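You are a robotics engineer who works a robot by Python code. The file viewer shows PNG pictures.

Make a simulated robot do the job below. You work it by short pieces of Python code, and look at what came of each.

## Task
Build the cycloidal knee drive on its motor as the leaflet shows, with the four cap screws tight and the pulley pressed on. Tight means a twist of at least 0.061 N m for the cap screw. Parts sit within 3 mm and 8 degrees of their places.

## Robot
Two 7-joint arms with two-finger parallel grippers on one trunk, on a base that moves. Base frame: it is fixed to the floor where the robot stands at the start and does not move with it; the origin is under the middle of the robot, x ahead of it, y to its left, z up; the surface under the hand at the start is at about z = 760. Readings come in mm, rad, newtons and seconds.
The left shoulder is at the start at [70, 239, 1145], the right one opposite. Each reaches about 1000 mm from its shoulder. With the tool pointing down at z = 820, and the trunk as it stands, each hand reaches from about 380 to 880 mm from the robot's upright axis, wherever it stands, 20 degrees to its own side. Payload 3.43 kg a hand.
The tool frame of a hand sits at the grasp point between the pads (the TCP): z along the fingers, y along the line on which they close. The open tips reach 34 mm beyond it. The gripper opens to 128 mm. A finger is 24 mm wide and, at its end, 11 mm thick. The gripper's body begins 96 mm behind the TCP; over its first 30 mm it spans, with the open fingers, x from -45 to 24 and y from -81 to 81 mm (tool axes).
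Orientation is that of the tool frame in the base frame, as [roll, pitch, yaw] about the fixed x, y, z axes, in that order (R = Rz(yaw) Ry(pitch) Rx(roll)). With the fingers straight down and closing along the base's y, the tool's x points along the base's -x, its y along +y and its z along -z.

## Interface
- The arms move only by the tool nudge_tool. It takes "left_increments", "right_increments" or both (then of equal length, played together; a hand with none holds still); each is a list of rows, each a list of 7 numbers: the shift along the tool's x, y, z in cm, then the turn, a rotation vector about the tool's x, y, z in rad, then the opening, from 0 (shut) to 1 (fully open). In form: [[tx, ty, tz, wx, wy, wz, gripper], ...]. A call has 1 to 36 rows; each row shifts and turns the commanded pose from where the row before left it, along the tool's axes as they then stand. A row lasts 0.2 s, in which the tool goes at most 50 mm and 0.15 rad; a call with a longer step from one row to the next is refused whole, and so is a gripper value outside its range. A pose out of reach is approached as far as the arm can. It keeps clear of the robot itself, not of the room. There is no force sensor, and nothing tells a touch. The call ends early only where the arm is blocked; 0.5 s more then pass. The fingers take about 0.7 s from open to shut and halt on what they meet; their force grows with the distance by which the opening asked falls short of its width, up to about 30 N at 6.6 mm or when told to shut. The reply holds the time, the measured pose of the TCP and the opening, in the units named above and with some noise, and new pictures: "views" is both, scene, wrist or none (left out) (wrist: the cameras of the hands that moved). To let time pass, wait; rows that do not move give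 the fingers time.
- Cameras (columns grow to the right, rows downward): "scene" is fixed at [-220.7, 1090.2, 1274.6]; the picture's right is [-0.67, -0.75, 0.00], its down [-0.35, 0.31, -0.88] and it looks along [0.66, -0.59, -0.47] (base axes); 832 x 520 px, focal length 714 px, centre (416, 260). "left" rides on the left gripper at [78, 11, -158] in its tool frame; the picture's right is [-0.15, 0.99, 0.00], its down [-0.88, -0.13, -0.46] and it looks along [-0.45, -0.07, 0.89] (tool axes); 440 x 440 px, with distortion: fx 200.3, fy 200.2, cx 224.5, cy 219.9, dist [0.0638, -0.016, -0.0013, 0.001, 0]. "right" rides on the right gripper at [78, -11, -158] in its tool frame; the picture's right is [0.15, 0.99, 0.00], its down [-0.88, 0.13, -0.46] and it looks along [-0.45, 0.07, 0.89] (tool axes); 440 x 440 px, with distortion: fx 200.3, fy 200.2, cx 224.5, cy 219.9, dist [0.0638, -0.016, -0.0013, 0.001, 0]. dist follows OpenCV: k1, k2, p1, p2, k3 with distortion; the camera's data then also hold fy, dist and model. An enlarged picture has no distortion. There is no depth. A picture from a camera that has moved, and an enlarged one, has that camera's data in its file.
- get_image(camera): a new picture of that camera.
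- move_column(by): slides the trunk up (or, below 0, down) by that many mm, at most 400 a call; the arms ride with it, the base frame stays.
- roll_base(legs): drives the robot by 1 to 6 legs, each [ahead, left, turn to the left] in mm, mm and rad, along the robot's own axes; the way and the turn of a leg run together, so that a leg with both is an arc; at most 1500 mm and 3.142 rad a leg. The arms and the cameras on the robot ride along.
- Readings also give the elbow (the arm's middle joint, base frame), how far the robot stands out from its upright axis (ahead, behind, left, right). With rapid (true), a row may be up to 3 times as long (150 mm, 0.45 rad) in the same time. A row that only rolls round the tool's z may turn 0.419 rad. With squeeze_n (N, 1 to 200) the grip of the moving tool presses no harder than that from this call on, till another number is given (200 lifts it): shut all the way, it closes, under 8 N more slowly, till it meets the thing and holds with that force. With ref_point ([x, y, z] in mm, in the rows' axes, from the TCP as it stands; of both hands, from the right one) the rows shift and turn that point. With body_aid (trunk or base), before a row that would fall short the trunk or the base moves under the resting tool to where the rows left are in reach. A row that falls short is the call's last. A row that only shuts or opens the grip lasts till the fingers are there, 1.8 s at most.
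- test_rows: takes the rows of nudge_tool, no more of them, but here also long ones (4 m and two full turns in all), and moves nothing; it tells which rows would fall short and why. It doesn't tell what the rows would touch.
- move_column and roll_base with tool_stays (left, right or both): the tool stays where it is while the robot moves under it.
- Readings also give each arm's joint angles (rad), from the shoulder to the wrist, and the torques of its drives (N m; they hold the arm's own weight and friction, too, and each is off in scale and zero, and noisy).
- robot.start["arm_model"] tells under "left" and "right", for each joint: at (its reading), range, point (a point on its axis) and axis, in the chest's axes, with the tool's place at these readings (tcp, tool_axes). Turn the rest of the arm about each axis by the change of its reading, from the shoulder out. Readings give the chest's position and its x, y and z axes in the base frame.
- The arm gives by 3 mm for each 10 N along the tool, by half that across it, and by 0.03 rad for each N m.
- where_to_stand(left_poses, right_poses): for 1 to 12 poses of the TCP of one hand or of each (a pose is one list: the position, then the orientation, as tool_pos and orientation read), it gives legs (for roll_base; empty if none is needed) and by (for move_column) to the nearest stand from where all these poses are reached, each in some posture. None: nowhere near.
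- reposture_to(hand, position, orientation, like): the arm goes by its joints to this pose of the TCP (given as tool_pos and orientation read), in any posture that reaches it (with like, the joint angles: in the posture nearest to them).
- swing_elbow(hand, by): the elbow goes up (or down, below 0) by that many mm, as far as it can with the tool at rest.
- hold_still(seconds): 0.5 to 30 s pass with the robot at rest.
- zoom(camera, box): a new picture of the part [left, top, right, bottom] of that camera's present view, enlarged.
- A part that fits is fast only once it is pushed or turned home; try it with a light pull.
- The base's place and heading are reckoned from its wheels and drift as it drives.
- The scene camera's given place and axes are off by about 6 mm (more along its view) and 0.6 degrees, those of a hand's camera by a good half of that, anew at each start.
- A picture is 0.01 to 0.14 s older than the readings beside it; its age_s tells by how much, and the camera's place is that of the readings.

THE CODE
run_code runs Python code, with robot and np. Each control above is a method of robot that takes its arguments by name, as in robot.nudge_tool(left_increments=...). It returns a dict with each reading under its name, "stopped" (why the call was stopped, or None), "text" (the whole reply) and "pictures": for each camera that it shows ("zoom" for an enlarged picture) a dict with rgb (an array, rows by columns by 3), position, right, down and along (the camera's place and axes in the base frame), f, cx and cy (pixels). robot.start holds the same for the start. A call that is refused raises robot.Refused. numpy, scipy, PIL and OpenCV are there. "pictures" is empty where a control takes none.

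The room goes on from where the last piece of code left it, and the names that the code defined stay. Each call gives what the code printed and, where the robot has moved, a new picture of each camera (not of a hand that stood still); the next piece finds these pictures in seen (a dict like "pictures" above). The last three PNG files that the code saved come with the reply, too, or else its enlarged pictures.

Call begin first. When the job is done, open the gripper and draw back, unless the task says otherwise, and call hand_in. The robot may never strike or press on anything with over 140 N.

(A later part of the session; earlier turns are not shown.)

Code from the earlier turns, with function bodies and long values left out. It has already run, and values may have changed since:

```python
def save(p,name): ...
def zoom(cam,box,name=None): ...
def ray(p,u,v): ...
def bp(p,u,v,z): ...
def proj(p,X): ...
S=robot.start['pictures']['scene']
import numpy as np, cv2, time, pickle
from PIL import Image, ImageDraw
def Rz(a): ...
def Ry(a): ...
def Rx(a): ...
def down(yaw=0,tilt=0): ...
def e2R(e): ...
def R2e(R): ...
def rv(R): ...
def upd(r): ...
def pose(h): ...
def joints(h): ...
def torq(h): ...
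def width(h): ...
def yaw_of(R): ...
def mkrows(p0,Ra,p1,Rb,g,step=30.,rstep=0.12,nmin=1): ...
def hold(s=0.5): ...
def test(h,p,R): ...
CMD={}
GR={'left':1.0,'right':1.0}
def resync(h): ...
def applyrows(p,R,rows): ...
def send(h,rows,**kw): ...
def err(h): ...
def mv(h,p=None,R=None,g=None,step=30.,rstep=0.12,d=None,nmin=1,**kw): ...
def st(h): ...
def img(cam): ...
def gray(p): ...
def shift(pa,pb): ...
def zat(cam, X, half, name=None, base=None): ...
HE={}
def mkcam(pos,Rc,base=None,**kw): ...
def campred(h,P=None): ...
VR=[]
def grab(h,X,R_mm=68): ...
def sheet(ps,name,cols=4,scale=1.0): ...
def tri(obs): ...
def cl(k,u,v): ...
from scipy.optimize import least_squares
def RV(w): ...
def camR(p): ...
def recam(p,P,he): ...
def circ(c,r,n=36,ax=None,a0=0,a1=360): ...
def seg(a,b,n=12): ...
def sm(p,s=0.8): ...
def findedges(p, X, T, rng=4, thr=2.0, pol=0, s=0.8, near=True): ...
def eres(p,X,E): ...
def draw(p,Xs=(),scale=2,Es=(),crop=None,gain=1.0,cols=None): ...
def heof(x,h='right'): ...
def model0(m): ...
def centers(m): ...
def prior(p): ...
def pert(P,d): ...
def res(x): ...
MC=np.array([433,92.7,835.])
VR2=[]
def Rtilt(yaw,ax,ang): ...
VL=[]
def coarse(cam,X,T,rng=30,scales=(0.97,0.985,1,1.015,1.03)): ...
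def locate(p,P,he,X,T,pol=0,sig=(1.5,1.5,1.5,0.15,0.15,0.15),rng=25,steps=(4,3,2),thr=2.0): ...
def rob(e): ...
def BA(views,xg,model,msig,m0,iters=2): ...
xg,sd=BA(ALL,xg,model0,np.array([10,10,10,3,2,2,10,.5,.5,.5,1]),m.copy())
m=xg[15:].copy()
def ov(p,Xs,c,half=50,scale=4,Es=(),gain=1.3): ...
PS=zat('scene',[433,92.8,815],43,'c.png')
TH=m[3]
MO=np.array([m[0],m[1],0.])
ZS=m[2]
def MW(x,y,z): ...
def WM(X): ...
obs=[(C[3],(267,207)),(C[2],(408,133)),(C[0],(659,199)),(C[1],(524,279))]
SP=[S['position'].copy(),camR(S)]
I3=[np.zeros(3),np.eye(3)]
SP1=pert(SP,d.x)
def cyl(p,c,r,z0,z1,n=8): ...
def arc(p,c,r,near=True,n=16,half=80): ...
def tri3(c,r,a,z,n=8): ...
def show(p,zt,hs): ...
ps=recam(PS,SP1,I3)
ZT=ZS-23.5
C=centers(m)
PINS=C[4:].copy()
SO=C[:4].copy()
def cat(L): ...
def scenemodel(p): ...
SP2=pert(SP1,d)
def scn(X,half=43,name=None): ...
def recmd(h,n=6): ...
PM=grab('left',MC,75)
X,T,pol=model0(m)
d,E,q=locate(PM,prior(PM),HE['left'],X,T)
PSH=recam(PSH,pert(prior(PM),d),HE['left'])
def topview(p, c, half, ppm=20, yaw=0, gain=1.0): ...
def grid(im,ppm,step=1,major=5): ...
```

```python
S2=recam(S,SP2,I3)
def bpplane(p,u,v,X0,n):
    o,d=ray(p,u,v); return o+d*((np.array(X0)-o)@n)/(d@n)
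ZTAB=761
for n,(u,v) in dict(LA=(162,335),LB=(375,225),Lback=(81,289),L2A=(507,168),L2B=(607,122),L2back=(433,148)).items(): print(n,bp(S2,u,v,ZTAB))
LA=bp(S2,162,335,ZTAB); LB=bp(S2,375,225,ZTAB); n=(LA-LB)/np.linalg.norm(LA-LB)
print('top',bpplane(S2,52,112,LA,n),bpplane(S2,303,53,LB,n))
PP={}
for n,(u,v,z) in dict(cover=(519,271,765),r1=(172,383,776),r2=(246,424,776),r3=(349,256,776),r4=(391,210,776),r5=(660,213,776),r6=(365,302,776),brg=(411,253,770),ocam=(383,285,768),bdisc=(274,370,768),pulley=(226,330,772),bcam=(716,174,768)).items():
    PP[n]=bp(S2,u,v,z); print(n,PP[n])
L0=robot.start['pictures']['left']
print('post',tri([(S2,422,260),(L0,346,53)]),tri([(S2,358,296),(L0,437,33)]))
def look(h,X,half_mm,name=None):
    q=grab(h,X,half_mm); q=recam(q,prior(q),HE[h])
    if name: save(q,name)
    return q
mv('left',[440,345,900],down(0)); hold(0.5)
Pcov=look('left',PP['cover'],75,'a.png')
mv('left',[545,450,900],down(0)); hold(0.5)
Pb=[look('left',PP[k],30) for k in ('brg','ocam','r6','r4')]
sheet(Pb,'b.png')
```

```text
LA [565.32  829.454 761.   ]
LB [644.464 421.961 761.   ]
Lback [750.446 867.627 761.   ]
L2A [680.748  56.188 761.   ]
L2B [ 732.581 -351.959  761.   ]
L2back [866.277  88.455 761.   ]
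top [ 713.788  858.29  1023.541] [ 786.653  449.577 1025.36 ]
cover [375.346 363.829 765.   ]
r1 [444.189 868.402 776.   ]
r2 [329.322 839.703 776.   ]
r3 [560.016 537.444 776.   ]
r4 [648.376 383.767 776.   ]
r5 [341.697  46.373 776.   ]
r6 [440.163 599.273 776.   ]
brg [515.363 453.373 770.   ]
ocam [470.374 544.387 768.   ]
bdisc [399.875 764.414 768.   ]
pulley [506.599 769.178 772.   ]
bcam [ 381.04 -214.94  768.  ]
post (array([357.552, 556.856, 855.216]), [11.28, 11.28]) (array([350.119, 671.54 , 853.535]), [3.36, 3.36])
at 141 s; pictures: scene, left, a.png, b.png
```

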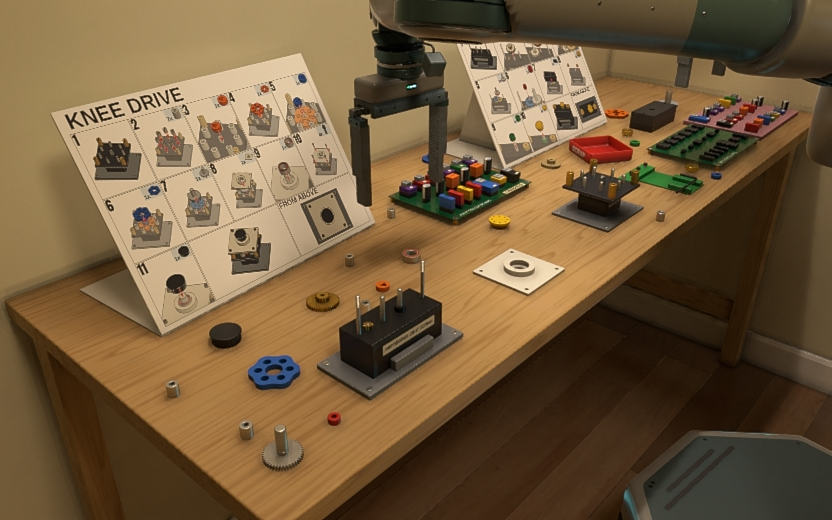

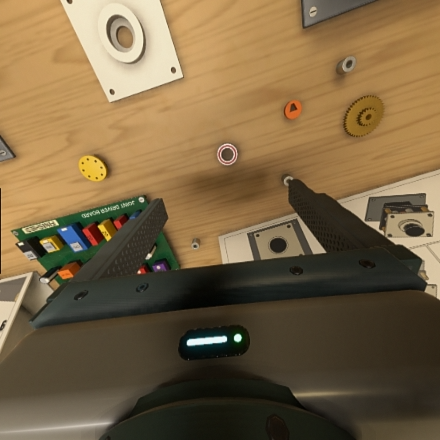

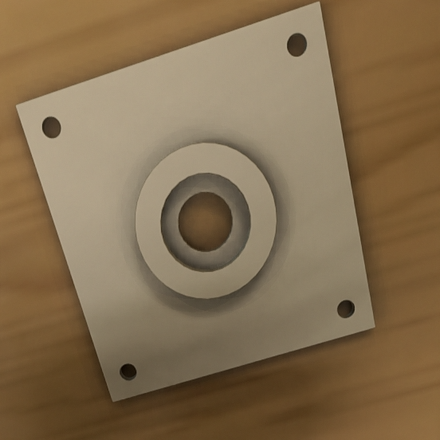

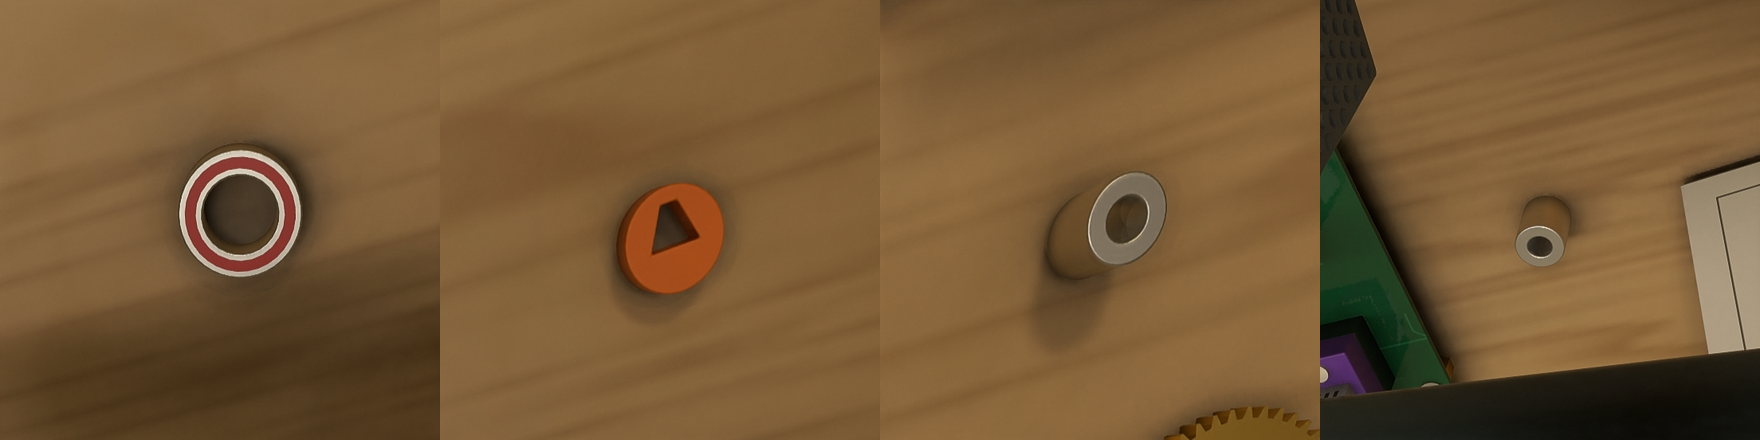

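```python
lib5=r'''
def fitmodel(views,fn,x0,sig,rngc=0,steps=(6,4,2,2),thr=2.0):
    # fn(x,p)->(X,T); first two entries of x are a planar shift
    x=np.array(x0,float); xp=x.copy(); sig=np.array(sig,float)
    if rngc:
        qs=[coarse(p,*fn(x,p),rngc,scales=(1,)) for p in views]
        def f0(y):
            xx=x.copy(); xx[:2]=y; return np.concatenate([(proj(p,fn(xx,p)[0])-q).ravel() for p,q in zip(views,qs)])
        x[:2]=least_squares(f0,x[:2]).x
    for r in steps:
        Es=[findedges(p,*fn(x,p),r,thr) for p in views]
        f=lambda x: np.concatenate([rob(eres(p,fn(x,p)[0],E)/0.5)*0.7 for p,E in zip(views,Es)]+[(x-xp)/sig])
        x=least_squares(f,x,diff_step=None,x_scale=np.minimum(sig,1)).x
    e=np.concatenate([eres(p,fn(x,p)[0],E) for p,E in zip(views,Es)])
    return x,(len(e),round(float(np.median(np.abs(e))),2),round(float(np.mean(np.abs(e)<1)),2)),Es
def ringfn(x,p):
    cx,cy,zt,h,ro,ri=x[:6]; c=[cx,cy,zt]
    L=[circ(c,ro,36),cyl(p,c,ro,zt-h,zt,5),arc(p,[cx,cy,zt-h],ro,True,14,70)]
    if ri>0.5: L.append(circ(c,ri,20))
    return cat(L)
'''
open('lib5.py','w').write(lib5); exec(lib5)
ims=[]
for k,p,x0 in (('r6',Pb[2],[15,7,3.3]),('r4',Pb[3],[15,7,3.3]),('brg',Pb[0],[10,11,7]),('ocam',Pb[1],[7,9,0])):
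    ps=scn(PP[k],43)
    x,q,Es=fitmodel([ps],ringfn,[PP[k][0],PP[k][1],ZTAB+x0[0]]+x0,[10,10,.01,3,1,1 if x0[2] else .001],rngc=30); print(k,'scene',x,q); ims.append(ov(ps,[ringfn(x,ps)[0]],x[:3],70,3))
    x,q,Es=fitmodel([p],ringfn,x,[10,10,.01,3,1,1 if x0[2] else .001],rngc=40); print(k,'wrist',x,q); ims.append(ov(p,[ringfn(x,p)[0]],x[:3],70,3))
sheet(ims,'a.png')
sheet([grid(topview(Pb[1],x[:3],12,35,0),35),grid(topview(Pcov,[375,364,764],70,6,0),6,5,2)],'b.png')
```

```text
r6 scene [439.166 599.295 776.     15.56    6.902   3.353] (63, 0.18, 1.0)
r6 wrist [439.813 601.078 776.     17.391   6.738   3.635] (71, 0.16, 0.96)
r4 scene [651.756 380.878 776.     15.567   6.991   3.236] (80, 0.19, 0.97)
r4 wrist [653.568 380.937 776.     15.897   6.756   3.453] (80, 0.28, 0.94)
brg scene [515.301 456.373 771.      9.732  11.168   7.125] (58, 0.56, 0.69)
brg wrist [513.251 458.553 771.      8.759  11.152   7.469] (55, 0.39, 0.65)
ocam scene [472.548 543.512 768.      7.484   9.901   0.   ] (60, 0.12, 0.98)
ocam wrist [473.619 544.743 768.      8.013   9.982   0.   ] (60, 0.11, 0.98)
at 141 s; pictures: a.png, b.png
```

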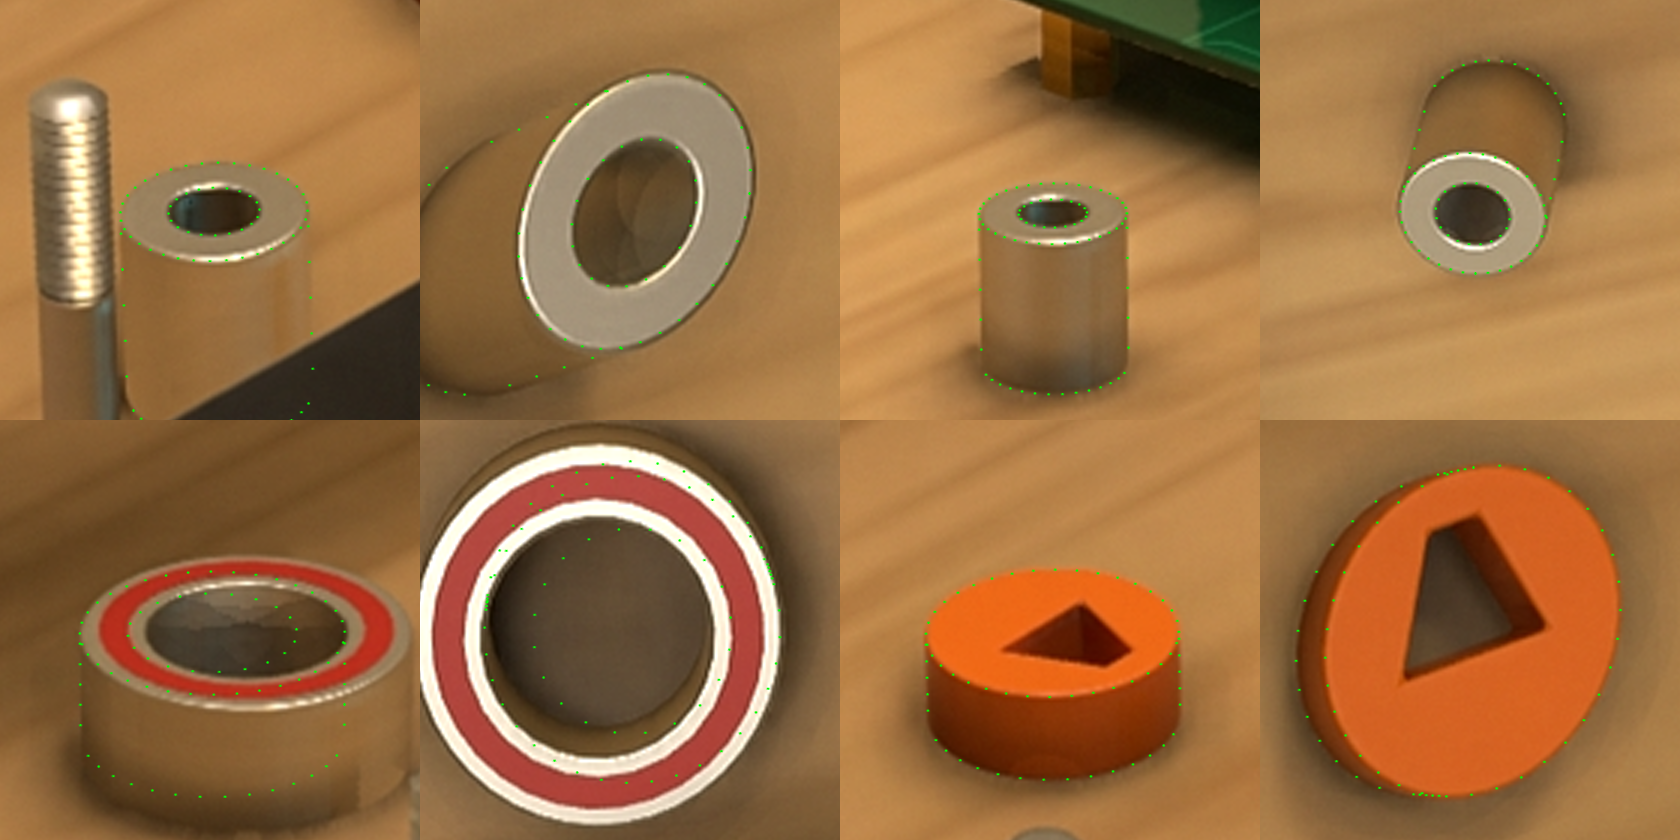

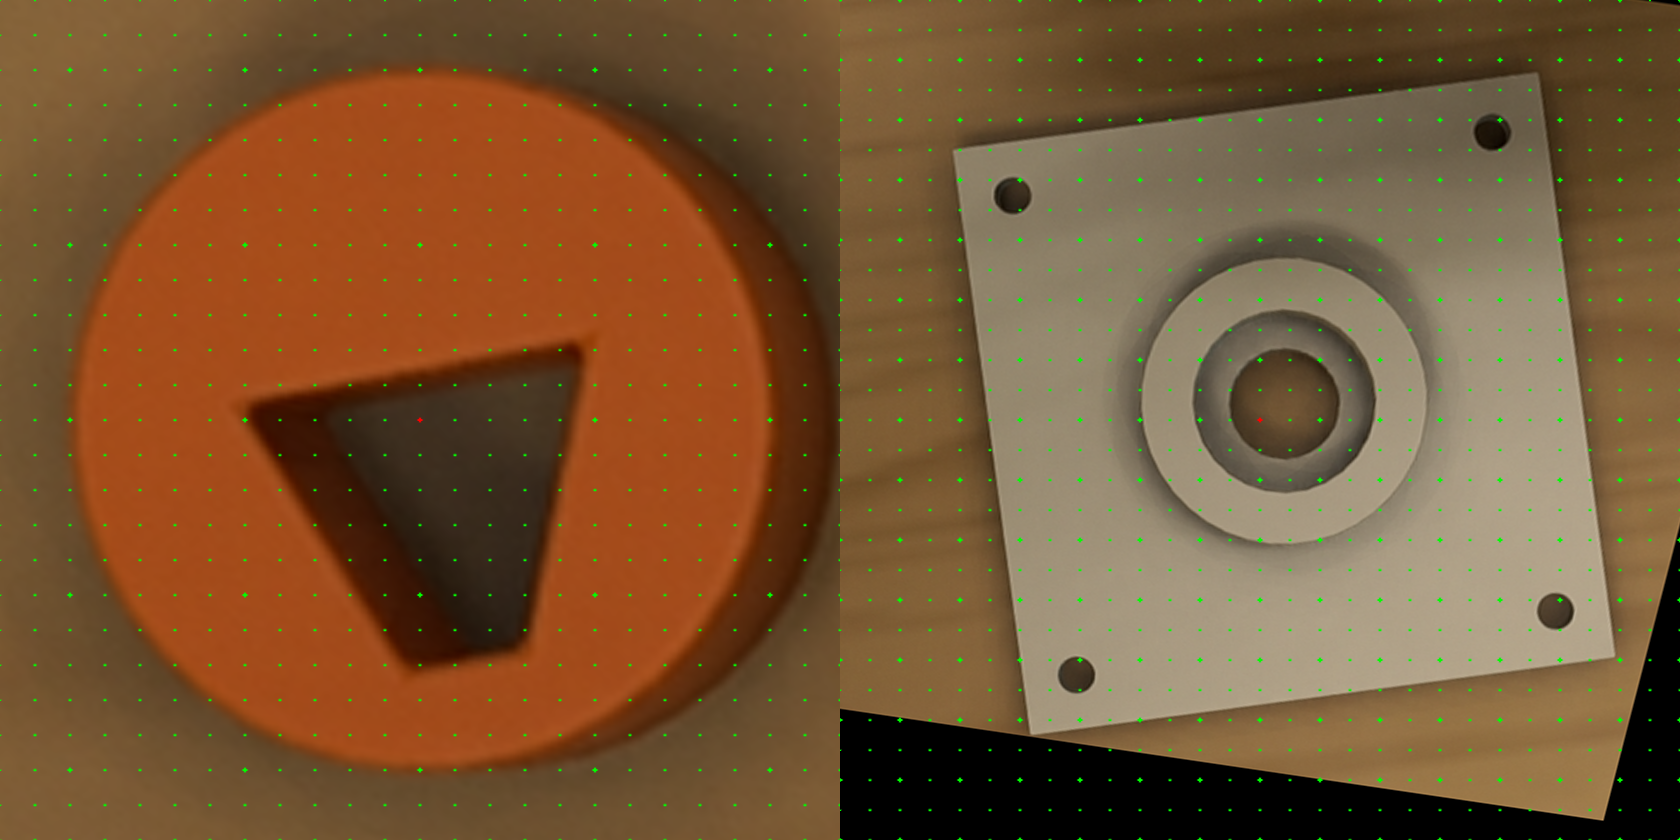

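```python
def grip(h,g,**kw):
    return send(h,[[0,0,0,0,0,0,float(g)]],**kw)
mv('left',[470,300,860],down(-55))
grip('left',24/128); hold(0.5); st('left')
p,R=CMD['left']
pa=scn(p+[0,0,10],50); pw=look('left',p+[0,0,-25],35)
def toolpts(P,L): return P[0]+np.array(L,float)@P[1].T
def fingers(P,w,z0=34):
    L=[]
    for s in (1,-1):
        Q=toolpts(P,[[12,s*w/2,z0],[12,s*(w/2+11),z0],[-12,s*(w/2+11),z0],[-12,s*w/2,z0],[12,s*w/2,0],[12,s*(w/2+11),0]])
        L+=[seg(Q[i],Q[(i+1)%4],6) for i in range(4)]+[seg(Q[0],Q[4],8),seg(Q[1],Q[5],8)]
    return cat(L)[0]
Image.fromarray(draw(pa,[fingers(prior(pw),width('left'))],2,crop=[200,0,640,520],gain=1.6)).save('a.png')
Image.fromarray(draw(pw,[fingers(prior(pw),width('left'))],2,gain=1.6)).save('b.png')
mv('left',R=down(35)); hold(0.5); pw2=look('left',p+[0,0,-25],35)
pa2=scn(p+[0,0,10],50)
Image.fromarray(draw(pa2,[fingers(prior(pw2),width('left'))],2,crop=[200,0,640,520],gain=1.6)).save('c.png')
```

```text
left p [470.7 301.5 858.4] yaw -54.9 z [-0.    -0.006 -1.   ] err [ 0.7  1.5 -1.6] [-0.353  0.004  0.133] w 24.3 q [ 1.874  1.012 -2.103  2.231  1.531 -1.25   0.227]
at 148 s; pictures: scene, left, a.png, b.png, c.png
```

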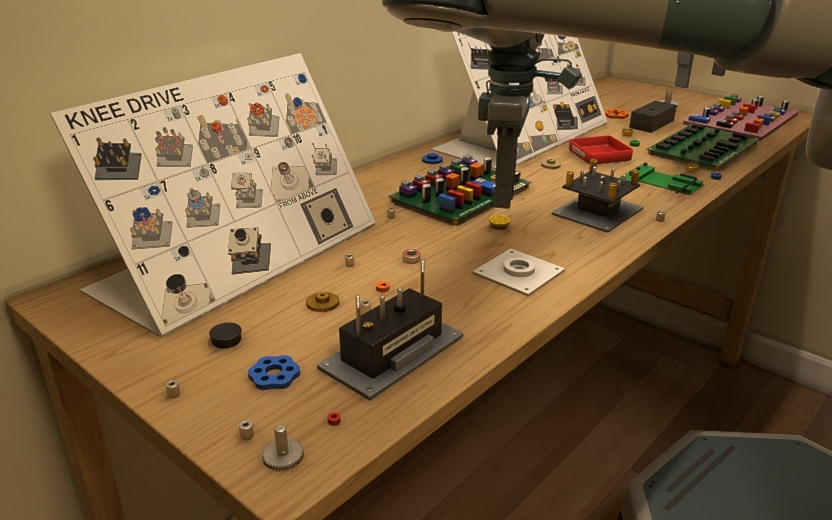

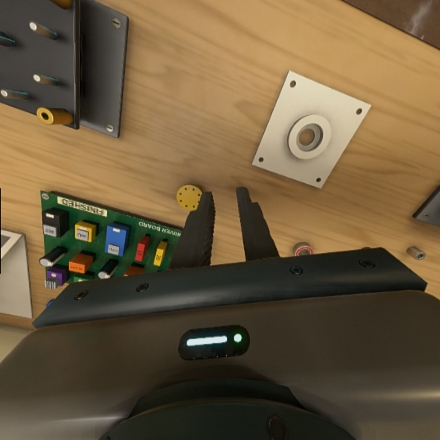

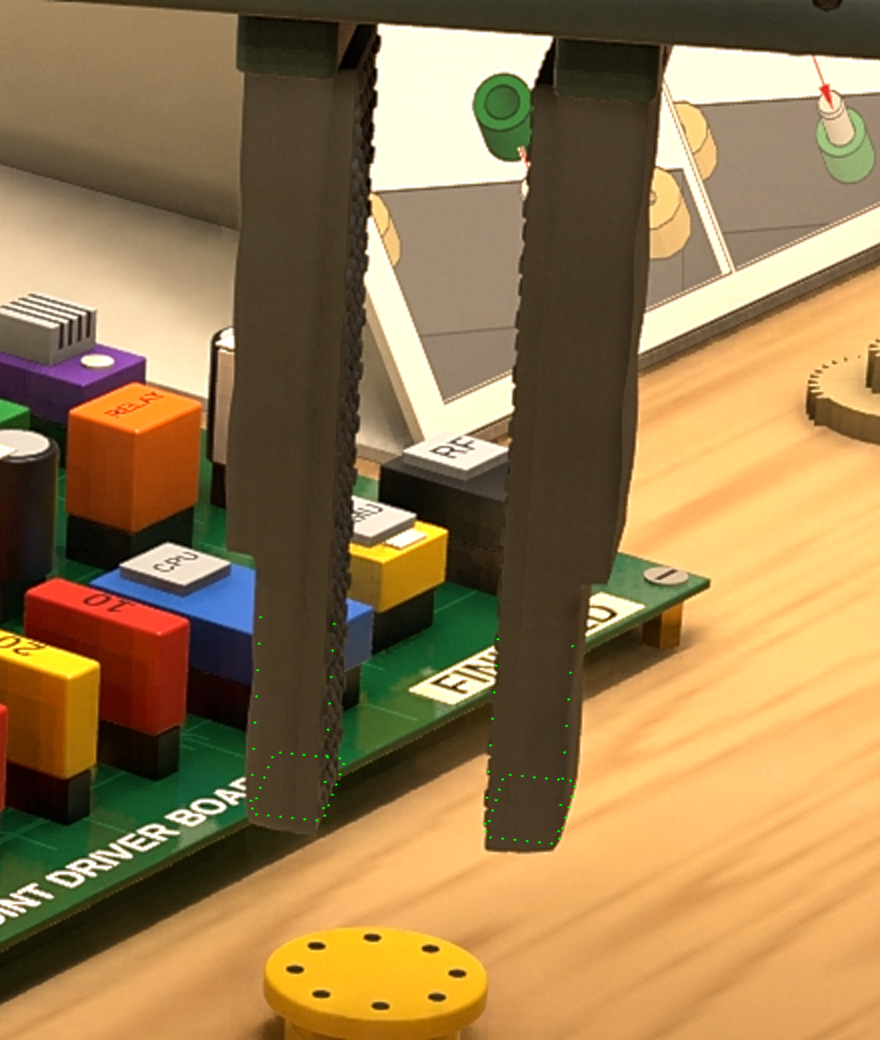

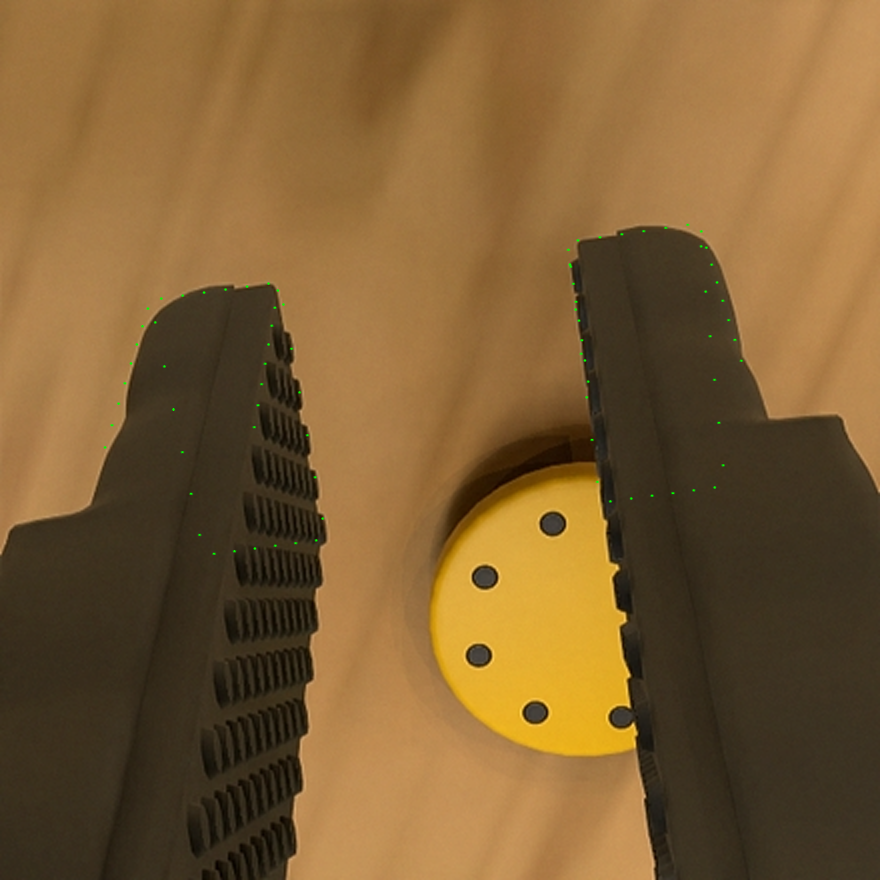

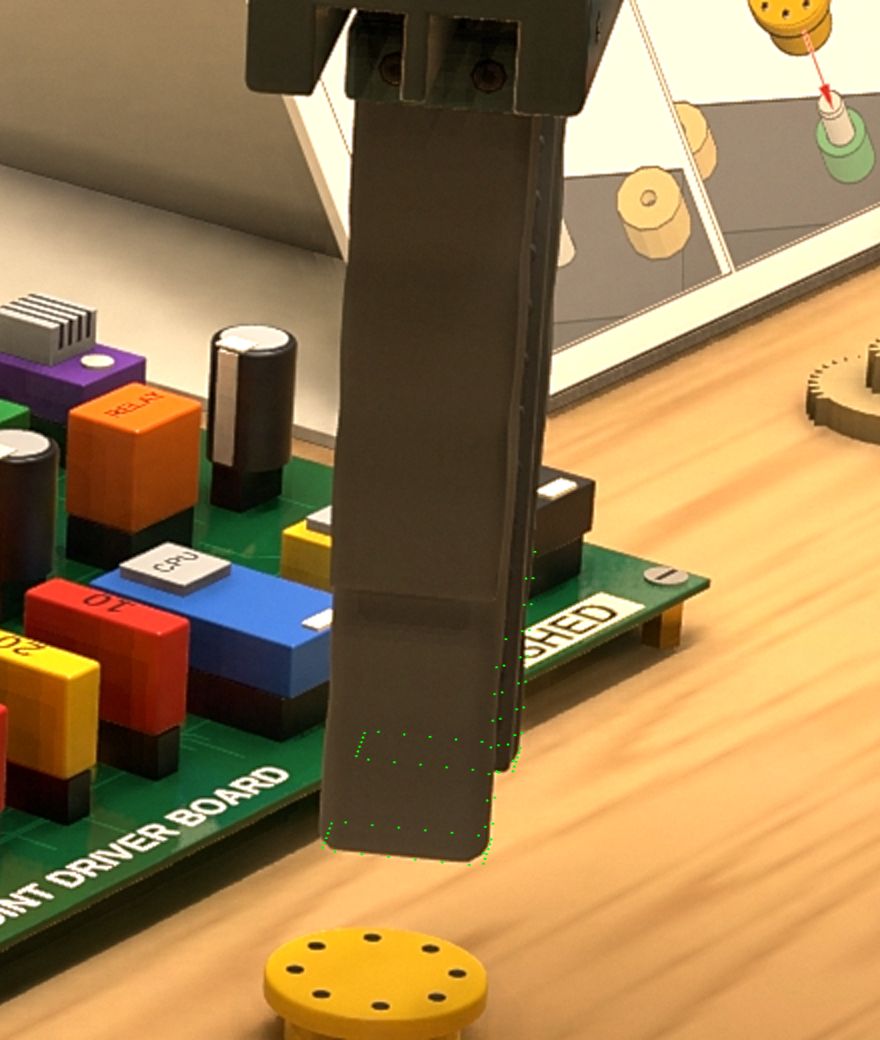

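```python
lib6=r'''
def occl(cam,X,P=None,w=None,cyls=(),mg=1.0):
    # True where X is hidden from cam by the fingers or body of a hand at pose P, or by upright cylinders (c,r,z0,z1)
    o=np.array(cam['position'],float); X=np.array(X,float); hid=np.zeros(len(X),bool)
    if P is not None:
        ot=(o-P[0])@P[1]; Xt=(X-P[0])@P[1]; D=Xt-ot
        boxes=[([-45,-81,-130],[26,81,-94])]
        for s in (1,-1):
            for (t,z0,z1,wd) in ((11.5,-5,34.2,12),(17,-96,-3,13)):
                a,b=sorted((s*w/2,s*(w/2+t))); boxes.append(([-wd,a,z0],[wd,b,z1]))
        for lo,hi in boxes:
            lo=np.array(lo,float)-mg; hi=np.array(hi,float)+mg
            with np.errstate(divide='ignore',invalid='ignore'): t1=(lo-ot)/D; t2=(hi-ot)/D
            tn=np.minimum(t1,t2).max(1); tf=np.maximum(t1,t2).min(1)
            hid|=(tn<tf)&(tn<1)&(tf>0)
    D=X-o; L=np.linalg.norm(D,axis=1)
    for c,r,z0,z1 in cyls:
        oc=o[:2]-np.array(c[:2]); a=(D[:,:2]**2).sum(1); b=D[:,:2]@oc; cc=oc@oc-r*r; dis=b*b-a*cc; sq=np.sqrt(np.maximum(dis,0))
        ta=(-b-sq)/a; tb=(-b+sq)/a; tz0=(z1-o[2])/D[:,2]; tz1=(z0-o[2])/D[:,2]
        tn=np.maximum(ta,np.minimum(tz0,tz1)); tf=np.minimum(tb,np.maximum(tz0,tz1))
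        hid|=(dis>0)&(tn<tf)&(tn<1-1.5/L)
    return hid
def masked(fn,x0,views,occ):
    M={id(p):~occ(p,fn(x0,p)[0]) for p in views}
    def g(x,p):
        X,T=fn(x,p); k=M[id(p)]; return X[k],T[k]
    return g
def curP(h): return prior(dict(cmd=CMD[h],meas=pose(h)))
def trim(h,a=0.15):
    e=np.r_[err(h)]
    if np.abs(e[:3]).max()<5 and np.abs(e[3:]).max()<1: CMD[h]=pert(CMD[h],e*a*np.array([1,1,1,.5,.5,.5]))
def go(h,p,R=None,zsafe=None,g=None,rstep=0.14,step=40):
    # up, across, down
    p=np.array(p,float); p0,Ra=CMD[h]; R=Ra if R is None else R; g=GR[h] if g is None else g
    zs=max(p0[2],p[2],zsafe or 0); rows=[]
    a=np.array([p0[0],p0[1],zs]); b=np.array([p[0],p[1],zs])
    if zs-p0[2]>0.5: rows+=mkrows(p0,Ra,a,Ra,GR[h],step,rstep)+[[0,0,0,0,0,0,GR[h]]]
    else: a=p0
    rows+=mkrows(a,Ra,b,R,g,step,rstep)
    if zs-p[2]>0.01: rows+=[[0,0,0,0,0,0,g]]*2+mkrows(b,R,p,R,g,20,rstep)
    for i in range(0,len(rows),36):
        if i==0:
            t=robot.test_rows(**{h+'_increments':rows[:36]})['text']
            if not t.startswith('every'): raise RuntimeError(t)
    r=send(h,rows)
    if r['bad']: raise RuntimeError('stopped')
    return r
def findring(h,X,hh,ro,ri,half=25,rngc=45):
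    hold(0.5); p=look(h,X,half); P=prior(p); w=width(h)
    x0=np.array([X[0],X[1],X[2],hh,ro,ri]); sig=[10,10,.01,.01,.15,.15 if ri else .001]
    def top(x,p):
        L=[circ(x[:3],x[4]-0.2,36)]
        if x[5]>0.5: L.append(circ(x[:3],x[5],20))
        return cat(L)
    x,q,Es=fitmodel([p],top,x0,sig,rngc=rngc,steps=(5,3))
    f=masked(ringfn,x,[p],lambda c,Y: occl(c,Y,P,w))
    x,q,Es=fitmodel([p],f,x,sig,steps=(3,2))
    return x,q,p,P,ov(p,[f(x,p)[0]],x[:3],110,2)
'''
open('lib6.py','w').write(lib6); exec(lib6)
ZTAB=760.5
PP['r4']=np.array([653,381,ZTAB+15.8]); PP['r6']=np.array([439.6,600.5,ZTAB+15.8])
for k in ('r1','r2','r3','r5'): PP[k][2]=ZTAB+15.8
go('left',[PP['r3'][0],PP['r3'][1],ZTAB+16+12+34],down(10),zsafe=900,g=30/128)
x,q,p,P,im=findring('left',PP['r3'],15.8,7,3.4); print(x,q,P[0]); Image.fromarray(im).save('a.png')
```

```text
[561.353 537.665 776.3    15.8     6.976   3.489] (80, 0.41, 0.9) [559.108 538.872 821.05 ]
at 153 s; pictures: scene, left, a.png
```

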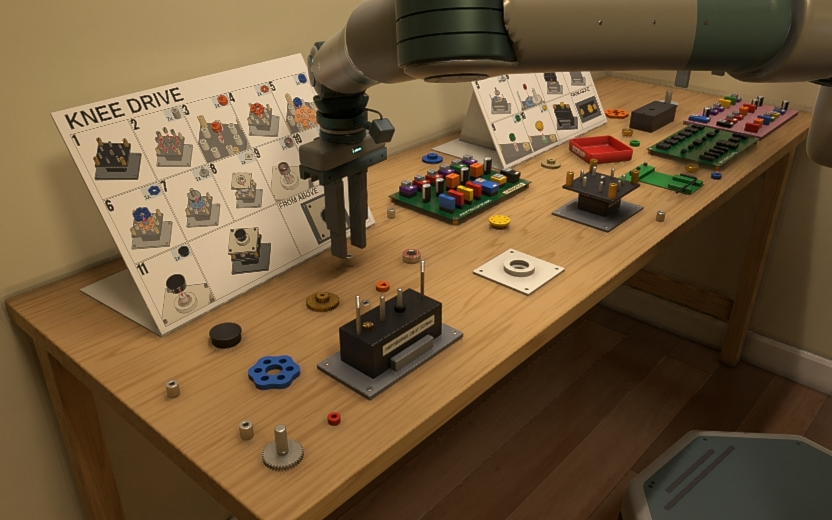

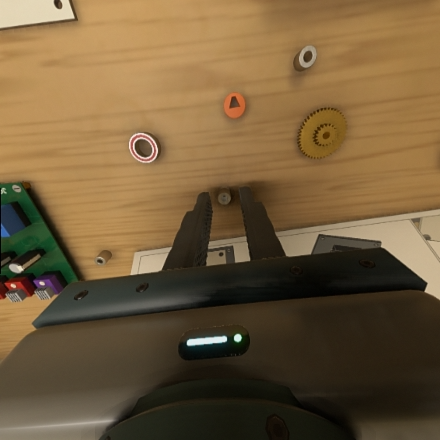

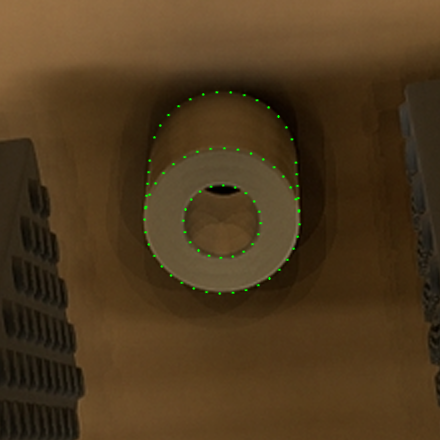

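```python
def grasp_at(h,x,P,ztip,sq=15,gopen=None):
    d=np.array([x[0]-P[0][0],x[1]-P[0][1],0]); mv(h,d=d)
    mv(h,d=[0,0,ztip+34-P[0][2]],step=8)
    hold(0.5); P1=curP(h)
    grip(h,0.0,squeeze_n=sq); hold(0.5)
    return P1
P1=grasp_at('left',x,P,ZTAB+7); st('left')
pa=scn(x[:3],43,'a.png')
mv('left',d=[0,0,20],step=10); mv('left',d=[0,0,80]); st('left')
hold(0.5); pw=look('left',CMD['left'][0]+[0,0,-33],25,'b.png')
```

```text
left p [562.1 536.4 802. ] yaw 10.1 z [-0.    -0.006 -1.   ] err [-0.161  0.163 -0.95 ] [-0.326  0.     0.118] w 13.3 q [ 1.752  1.189 -2.115  1.607  1.634 -1.189  0.565]
left p [562.  534.1 901.7] yaw 10.2 z [ 0.    -0.006 -1.   ] err [-0.261 -2.137 -1.25 ] [-0.326  0.     0.233] w 13.3 q [ 1.901  1.225 -2.035  1.651  1.674 -1.405  0.567]
at 159 s; pictures: scene, left, a.png, b.png
```

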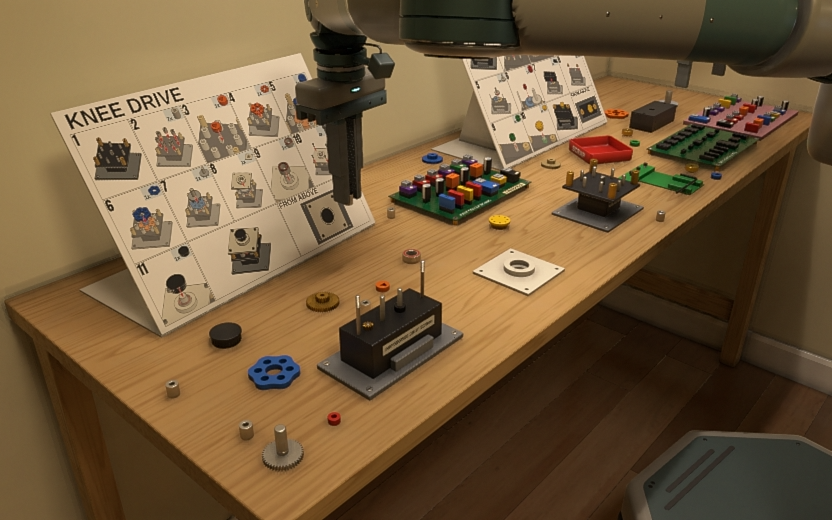

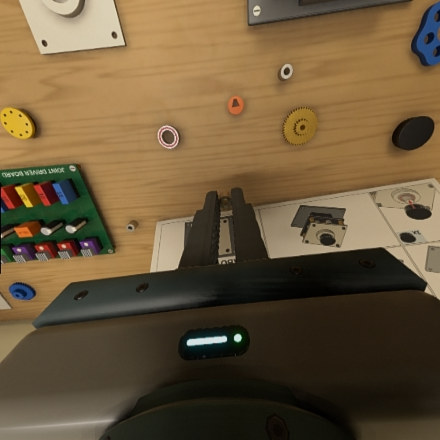

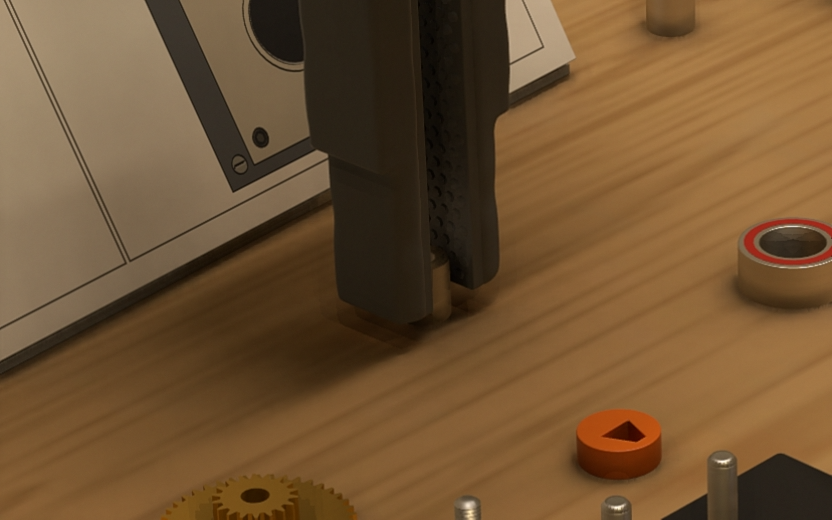

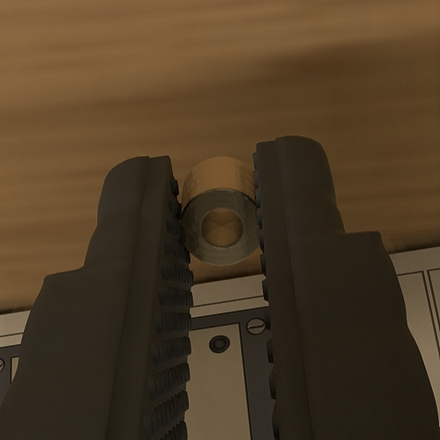

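```python
lib7=r'''
PLACED=[]   # indices of pins with a roller
EXTRA=[]    # more upright cylinders that hide things
def obstacles(skip=None):
    L=[(c,6,ZT,ZS) for c in SO]
    for k,c in enumerate(PINS):
        if k==skip: continue
        L.append((c,3,ZT,c[2]))
        if k in PLACED: L.append((c,7,ZT,ZT+16))
    return L
def clearance(c,yaw,w,obs,ztip,t=11.7):
    best=99
    for o,r,z0,z1 in obs:
        if z1<ztip: continue
        q=(np.array(o[:2])-c[:2])@Rz(yaw)[:2,:2]
        dx=max(abs(q[0])-12,0); dy=max(abs(q[1])-(w/2+t),w/2-abs(q[1]),0)
        best=min(best,np.hypot(dx,dy)-r)
    return best
def motorfeat(cam):
    L=[]
    for c in SO: L+=[circ(c,m[7],32),circ(c,m[8],16)]
    for c in PINS: L+=[circ(c,m[9],12)]
    return cat(L)
FEAT=motorfeat
def locwrist(h,held=(),half=72,ctr=None):
    p=grab(h,[MO[0],MO[1],ZS-3] if ctr is None else ctr,half); P=prior(p); cam=recam(p,P,HE[h])
    X,T=FEAT(cam); k=~occl(cam,X,P,width(h),obstacles()+EXTRA+list(held),mg=1.5)
    d,E,q=locate(p,P,HE[h],X[k],T[k],sig=(1.2,1.2,1.2,.12,.12,.12),rng=14,steps=(3,2,2))
    P=pert(P,d); p=recam(p,P,HE[h]); p['X']=X[k]
    return P,p,q,d
def zw(h,P,X,half=34):
    return recam(zat(h,X,half,base=campred(h,P)),P,HE[h])
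def heldring(h,xt,dims,usescene=True,tag='a.png',rngc=12,sigz=1.5,fn=None):
    # xt: top centre of the held ring in the tool frame
    fn=fn or ringfn
    hold(0.5); P0=curP(h); c=P0[0]+P0[1]@xt
    P,pm,q,d=locwrist(h,[(c,dims[1]+2,c[2]-dims[0],c[2])]); c=P[0]+P[1]@xt; w=width(h)
    views=[zw(h,P,c)]
    if usescene: views.append(scn(c-[0,0,12]))
    x0=np.r_[c,dims]; sig=[3,3,sigz,.01,.01,.01]
    obs=[o for o in obstacles()]+EXTRA
    f=masked(fn,x0,views,lambda cam,Y: occl(cam,Y,P,w+0.7,obs,mg=0.4))
    x,q2,Es=fitmodel(views,f,x0,sig,steps=(rngc,5,3,2))
    ims=[draw(pm,[pm['X']],1,gain=1.4)]+[ov(v,[f(x,v)[0]],x[:3]-[0,0,10 if i else 0],110 if i==0 else 73,2 if i==0 else 3,gain=1.7) for i,v in enumerate(views)]
    if tag: sheet(ims,tag)
    return x,P,(x[:3]-P[0])@P[1],(q,q2,d)
'''
open('lib7.py','w').write(lib7); exec(lib7)
for k in range(7):
    PLACED=[j for j in range(7) if j!=k]
    print(k,[(y,round(clearance(PINS[k],y,19,obstacles(k),819),1)) for y in range(-120,31,10)])
PLACED=[]
k=0; RH=15.8
xt=np.array([0,0,34+7-RH])
go('left',[PINS[k][0],PINS[k][1],PINS[k][2]+10+RH+xt[2]],down(-70),zsafe=920)
x,P,xt1,q=heldring('left',xt,[RH,6.9,3.45]); print(x[:3]-PINS[k]-[0,0,RH],xt1,q)
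```

```text
0 [(-120, np.float64(2.4)), (-110, np.float64(3.0)), (-100, np.float64(2.4)), (-90, np.float64(0.0)), (-80, np.float64(-0.2)), (-70, np.float64(1.1)), (-60, np.float64(2.9)), (-50, np.float64(2.8)), (-40, np.float64(1.6)), (-30, np.float64(-0.1)), (-20, np.float64(0.7)), (-10, np.float64(3.8)), (0, np.float64(7.2)), (10, np.float64(8.4)), (20, np.float64(5.4)), (30, np.float64(2.0))]
1 [(-120, np.float64(-6.0)), (-110, np.float64(-6.0)), (-100, np.float64(-4.8)), (-90, np.float64(-2.1)), (-80, np.float64(0.1)), (-70, np.float64(1.9)), (-60, np.float64(2.9)), (-50, np.float64(2.8)), (-40, np.float64(0.2)), (-30, np.float64(-0.1)), (-20, np.float64(0.6)), (-10, np.float64(-1.5)), (0, np.float64(-4.0)), (10, np.float64(-6.0)), (20, np.float64(-6.0)), (30, np.float64(-6.0))]
2 [(-120, np.float64(2.0)), (-110, np.float64(0.3)), (-100, np.float64(0.2)), (-90, np.float64(2.8)), (-80, np.float64(6.3)), (-70, np.float64(9.1)), (-60, np.float64(6.4)), (-50, np.float64(2.9)), (-40, np.float64(0.2)), (-30, np.float64(0.3)), (-20, np.float64(2.0)), (-10, np.float64(2.9)), (0, np.float64(2.8)), (10, np.float64(0.5)), (20, np.float64(0.1)), (30, np.float64(0.4))]
3 [(-120, np.float64(0.8)), (-110, np.float64(-0.1)), (-100, np.float64(-3.5)), (-90, np.float64(-4.0)), (-80, np.float64(-2.5)), (-70, np.float64(-1.8)), (-60, np.float64(-1.8)), (-50, np.float64(-2.6)), (-40, np.float64(-4.2)), (-30, np.float64(-3.2)), (-20, np.float64(0.2)), (-10, np.float64(3.0)), (0, np.float64(3.4)), (10, np.float64(0.5)), (20, np.float64(0.1)), (30, np.float64(1.8))]
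4 [(-120, np.float64(-3.2)), (-110, np.float64(-2.1)), (-100, np.float64(-1.7)), (-90, np.float64(-2.1)), (-80, np.float64(-3.2)), (-70, np.float64(-4.8)), (-60, np.float64(-1.6)), (-50, np.float64(0.0)), (-40, np.float64(2.3)), (-30, np.float64(3.0)), (-20, np.float64(2.4)), (-10, np.float64(0.9)), (0, np.float64(-0.1)), (10, np.float64(1.9)), (20, np.float64(4.1)), (30, np.float64(1.5))]
5 [(-120, np.float64(1.4)), (-110, np.float64(4.8)), (-100, np.float64(8.0)), (-90, np.float64(7.7)), (-80, np.float64(4.4)), (-70, np.float64(1.1)), (-60, np.float64(-0.2)), (-50, np.float64(1.3)), (-40, np.float64(2.6)), (-30, np.float64(3.0)), (-20, np.float64(1.5)), (-10, np.float64(-0.2)), (0, np.float64(-0.1)), (10, np.float64(1.9)), (20, np.float64(3.0)), (30, np.float64(2.5))]
6 [(-120, np.float64(1.4)), (-110, np.float64(3.0)), (-100, np.float64(2.7)), (-90, np.float64(0.9)), (-80, np.float64(-1.0)), (-70, np.float64(-3.5)), (-60, np.float64(-6.0)), (-50, np.float64(-6.0)), (-40, np.float64(-6.0)), (-30, np.float64(-6.0)), (-20, np.float64(-6.0)), (-10, np.float64(-6.0)), (0, np.float64(-6.0)), (10, np.float64(-5.3)), (20, np.float64(-2.6)), (30, np.float64(-0.3))]
[-0.673  0.533 10.659] [ 0.986  0.141 25.73 ] ((263, 0.24, 0.95), (117, 0.38, 0.75), array([-0.37 , -0.173,  0.725, -0.113,  0.058,  0.034]))
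at 165 s; pictures: scene, left, a.png
```

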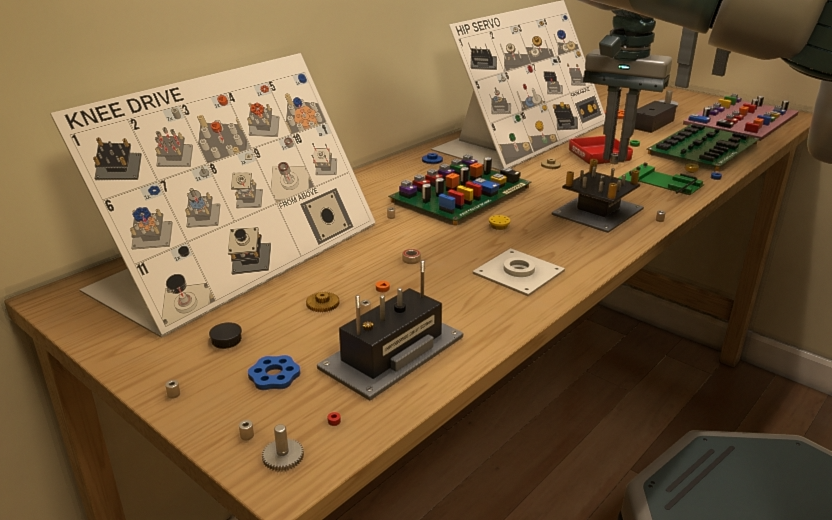

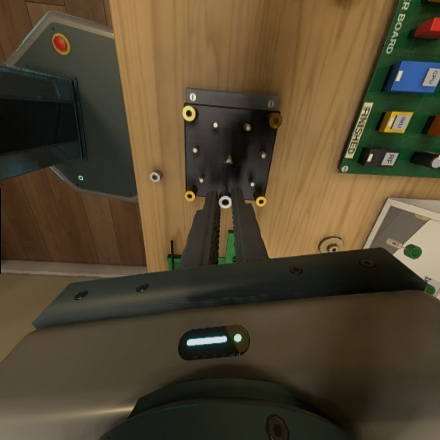

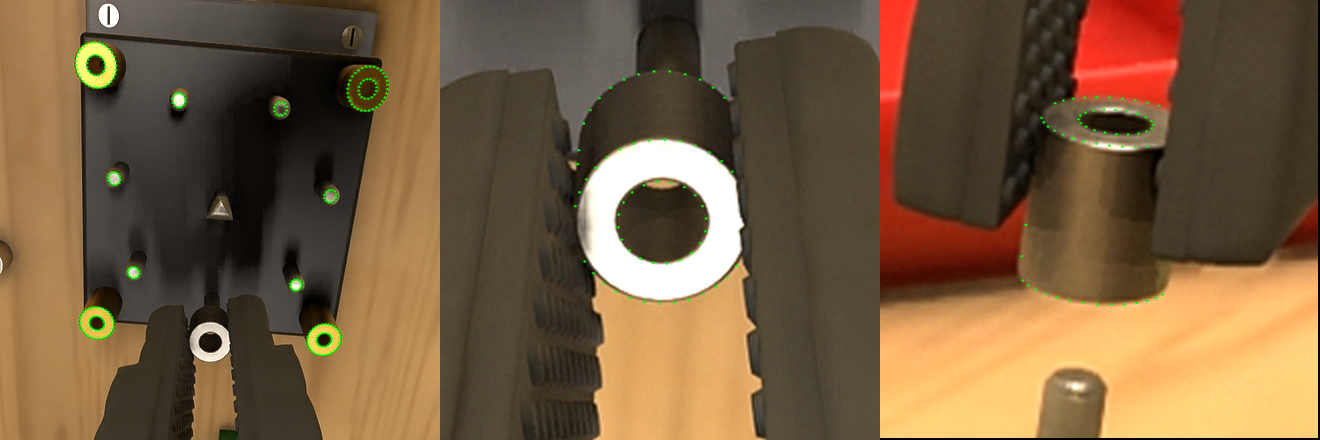

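```python
def servo(h,k,xt,gaps=(4,2),tol=0.45,maxit=4):
    x,P,xt,q=heldring(h,xt,[RH,6.9,3.45],tag=None,rngc=8); e=x[:3]-PINS[k]-[0,0,RH]; print('e',e,xt,q[:2])
    for g in gaps:
        mv(h,d=[-e[0],-e[1],g-e[2]],step=6)
        x,P,xt,q=heldring(h,xt,[RH,6.9,3.45],rngc=6); e=x[:3]-PINS[k]-[0,0,RH]; print('e',e,xt,q[:2])
    for i in range(maxit):
        if np.hypot(e[0],e[1])<tol: break
        mv(h,d=[-e[0]*0.8,-e[1]*0.8,0])
        x,P,xt,q=heldring(h,xt,[RH,6.9,3.45],rngc=6); e=x[:3]-PINS[k]-[0,0,RH]; print('e',e,xt,q[:2])
    return e,xt
e,xt=servo('left',0,xt1)
```

```text
e [-0.599  0.55  10.677] [ 1.029  0.238 25.716] ((260, 0.24, 0.96), (116, 0.51, 0.75))
e [ 0.707 -0.313  2.745] [ 1.066  0.354 25.695] ((262, 0.25, 0.95), (115, 0.49, 0.76))
e [0.186 0.361 1.903] [ 1.041  0.38  25.756] ((263, 0.24, 0.96), (114, 0.47, 0.75))
at 168 s; pictures: scene, left, a.png
```

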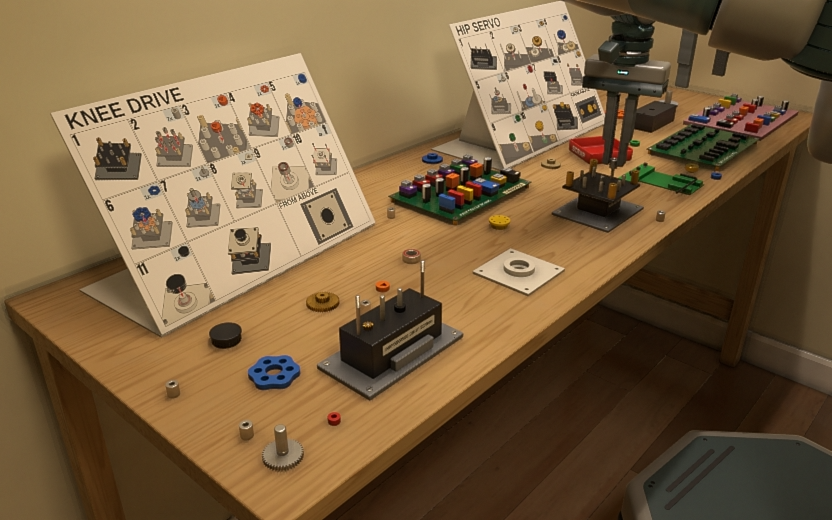

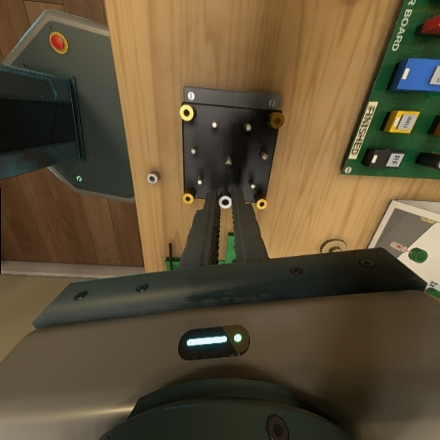

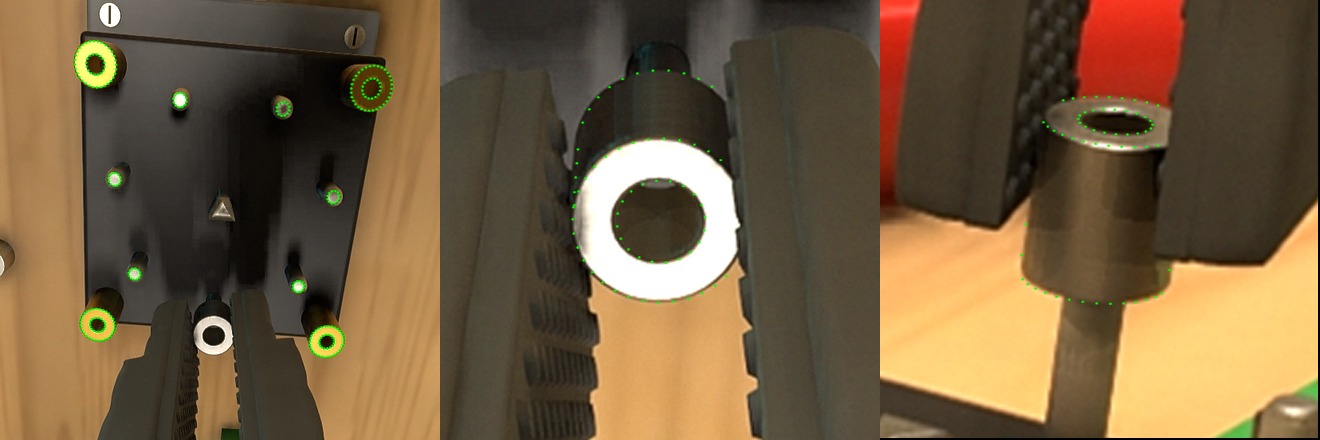

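```python
def insert_roller(h,k,e,xt):
    mv(h,d=[-e[0]*0.5,-e[1]*0.5,-e[2]-5],step=2)
    x,P,xt2,q=heldring(h,xt,[RH,6.9,3.45],rngc=6); e=x[:3]-PINS[k]-[0,0,RH]; print('in',e,xt2,q[:2])
    if e[2]>-3 or np.hypot(e[0],e[1])>1.2: 
        print('not on the pin'); return False
    mv(h,d=[-e[0]*0.5,-e[1]*0.5,(ZT+0.3)-(x[2]-RH)],step=3)
    x,P,xt2,q=heldring(h,xt,[RH,6.9,3.45],rngc=6); print('down',x[:3]-PINS[k],x[2]-RH-ZT,xt2,q[:2])
    return x[2]-RH-ZT<2.5
ok=insert_roller('left',0,e,xt); print(ok); st('left')
```

```text
in [ 0.616 -0.128 -4.575] [ 1.075  0.39  25.717] ((262, 0.24, 0.97), (111, 0.47, 0.77))
down [-0.047 -0.244 -2.185] 0.6150451189187152 [ 1.138  0.44  25.825] ((273, 0.24, 0.97), (91, 0.43, 0.75))
True
left p [436.7  56.2 853.1] yaw -69.9 z [ 0.    -0.008 -1.   ] err [-0.343 -0.565 -0.412] [-0.482 -0.018  0.122] w 13.3 q [ 1.723  0.396 -1.925  2.211  1.499 -1.244  0.583]
at 171 s; pictures: scene, left, a.png
```

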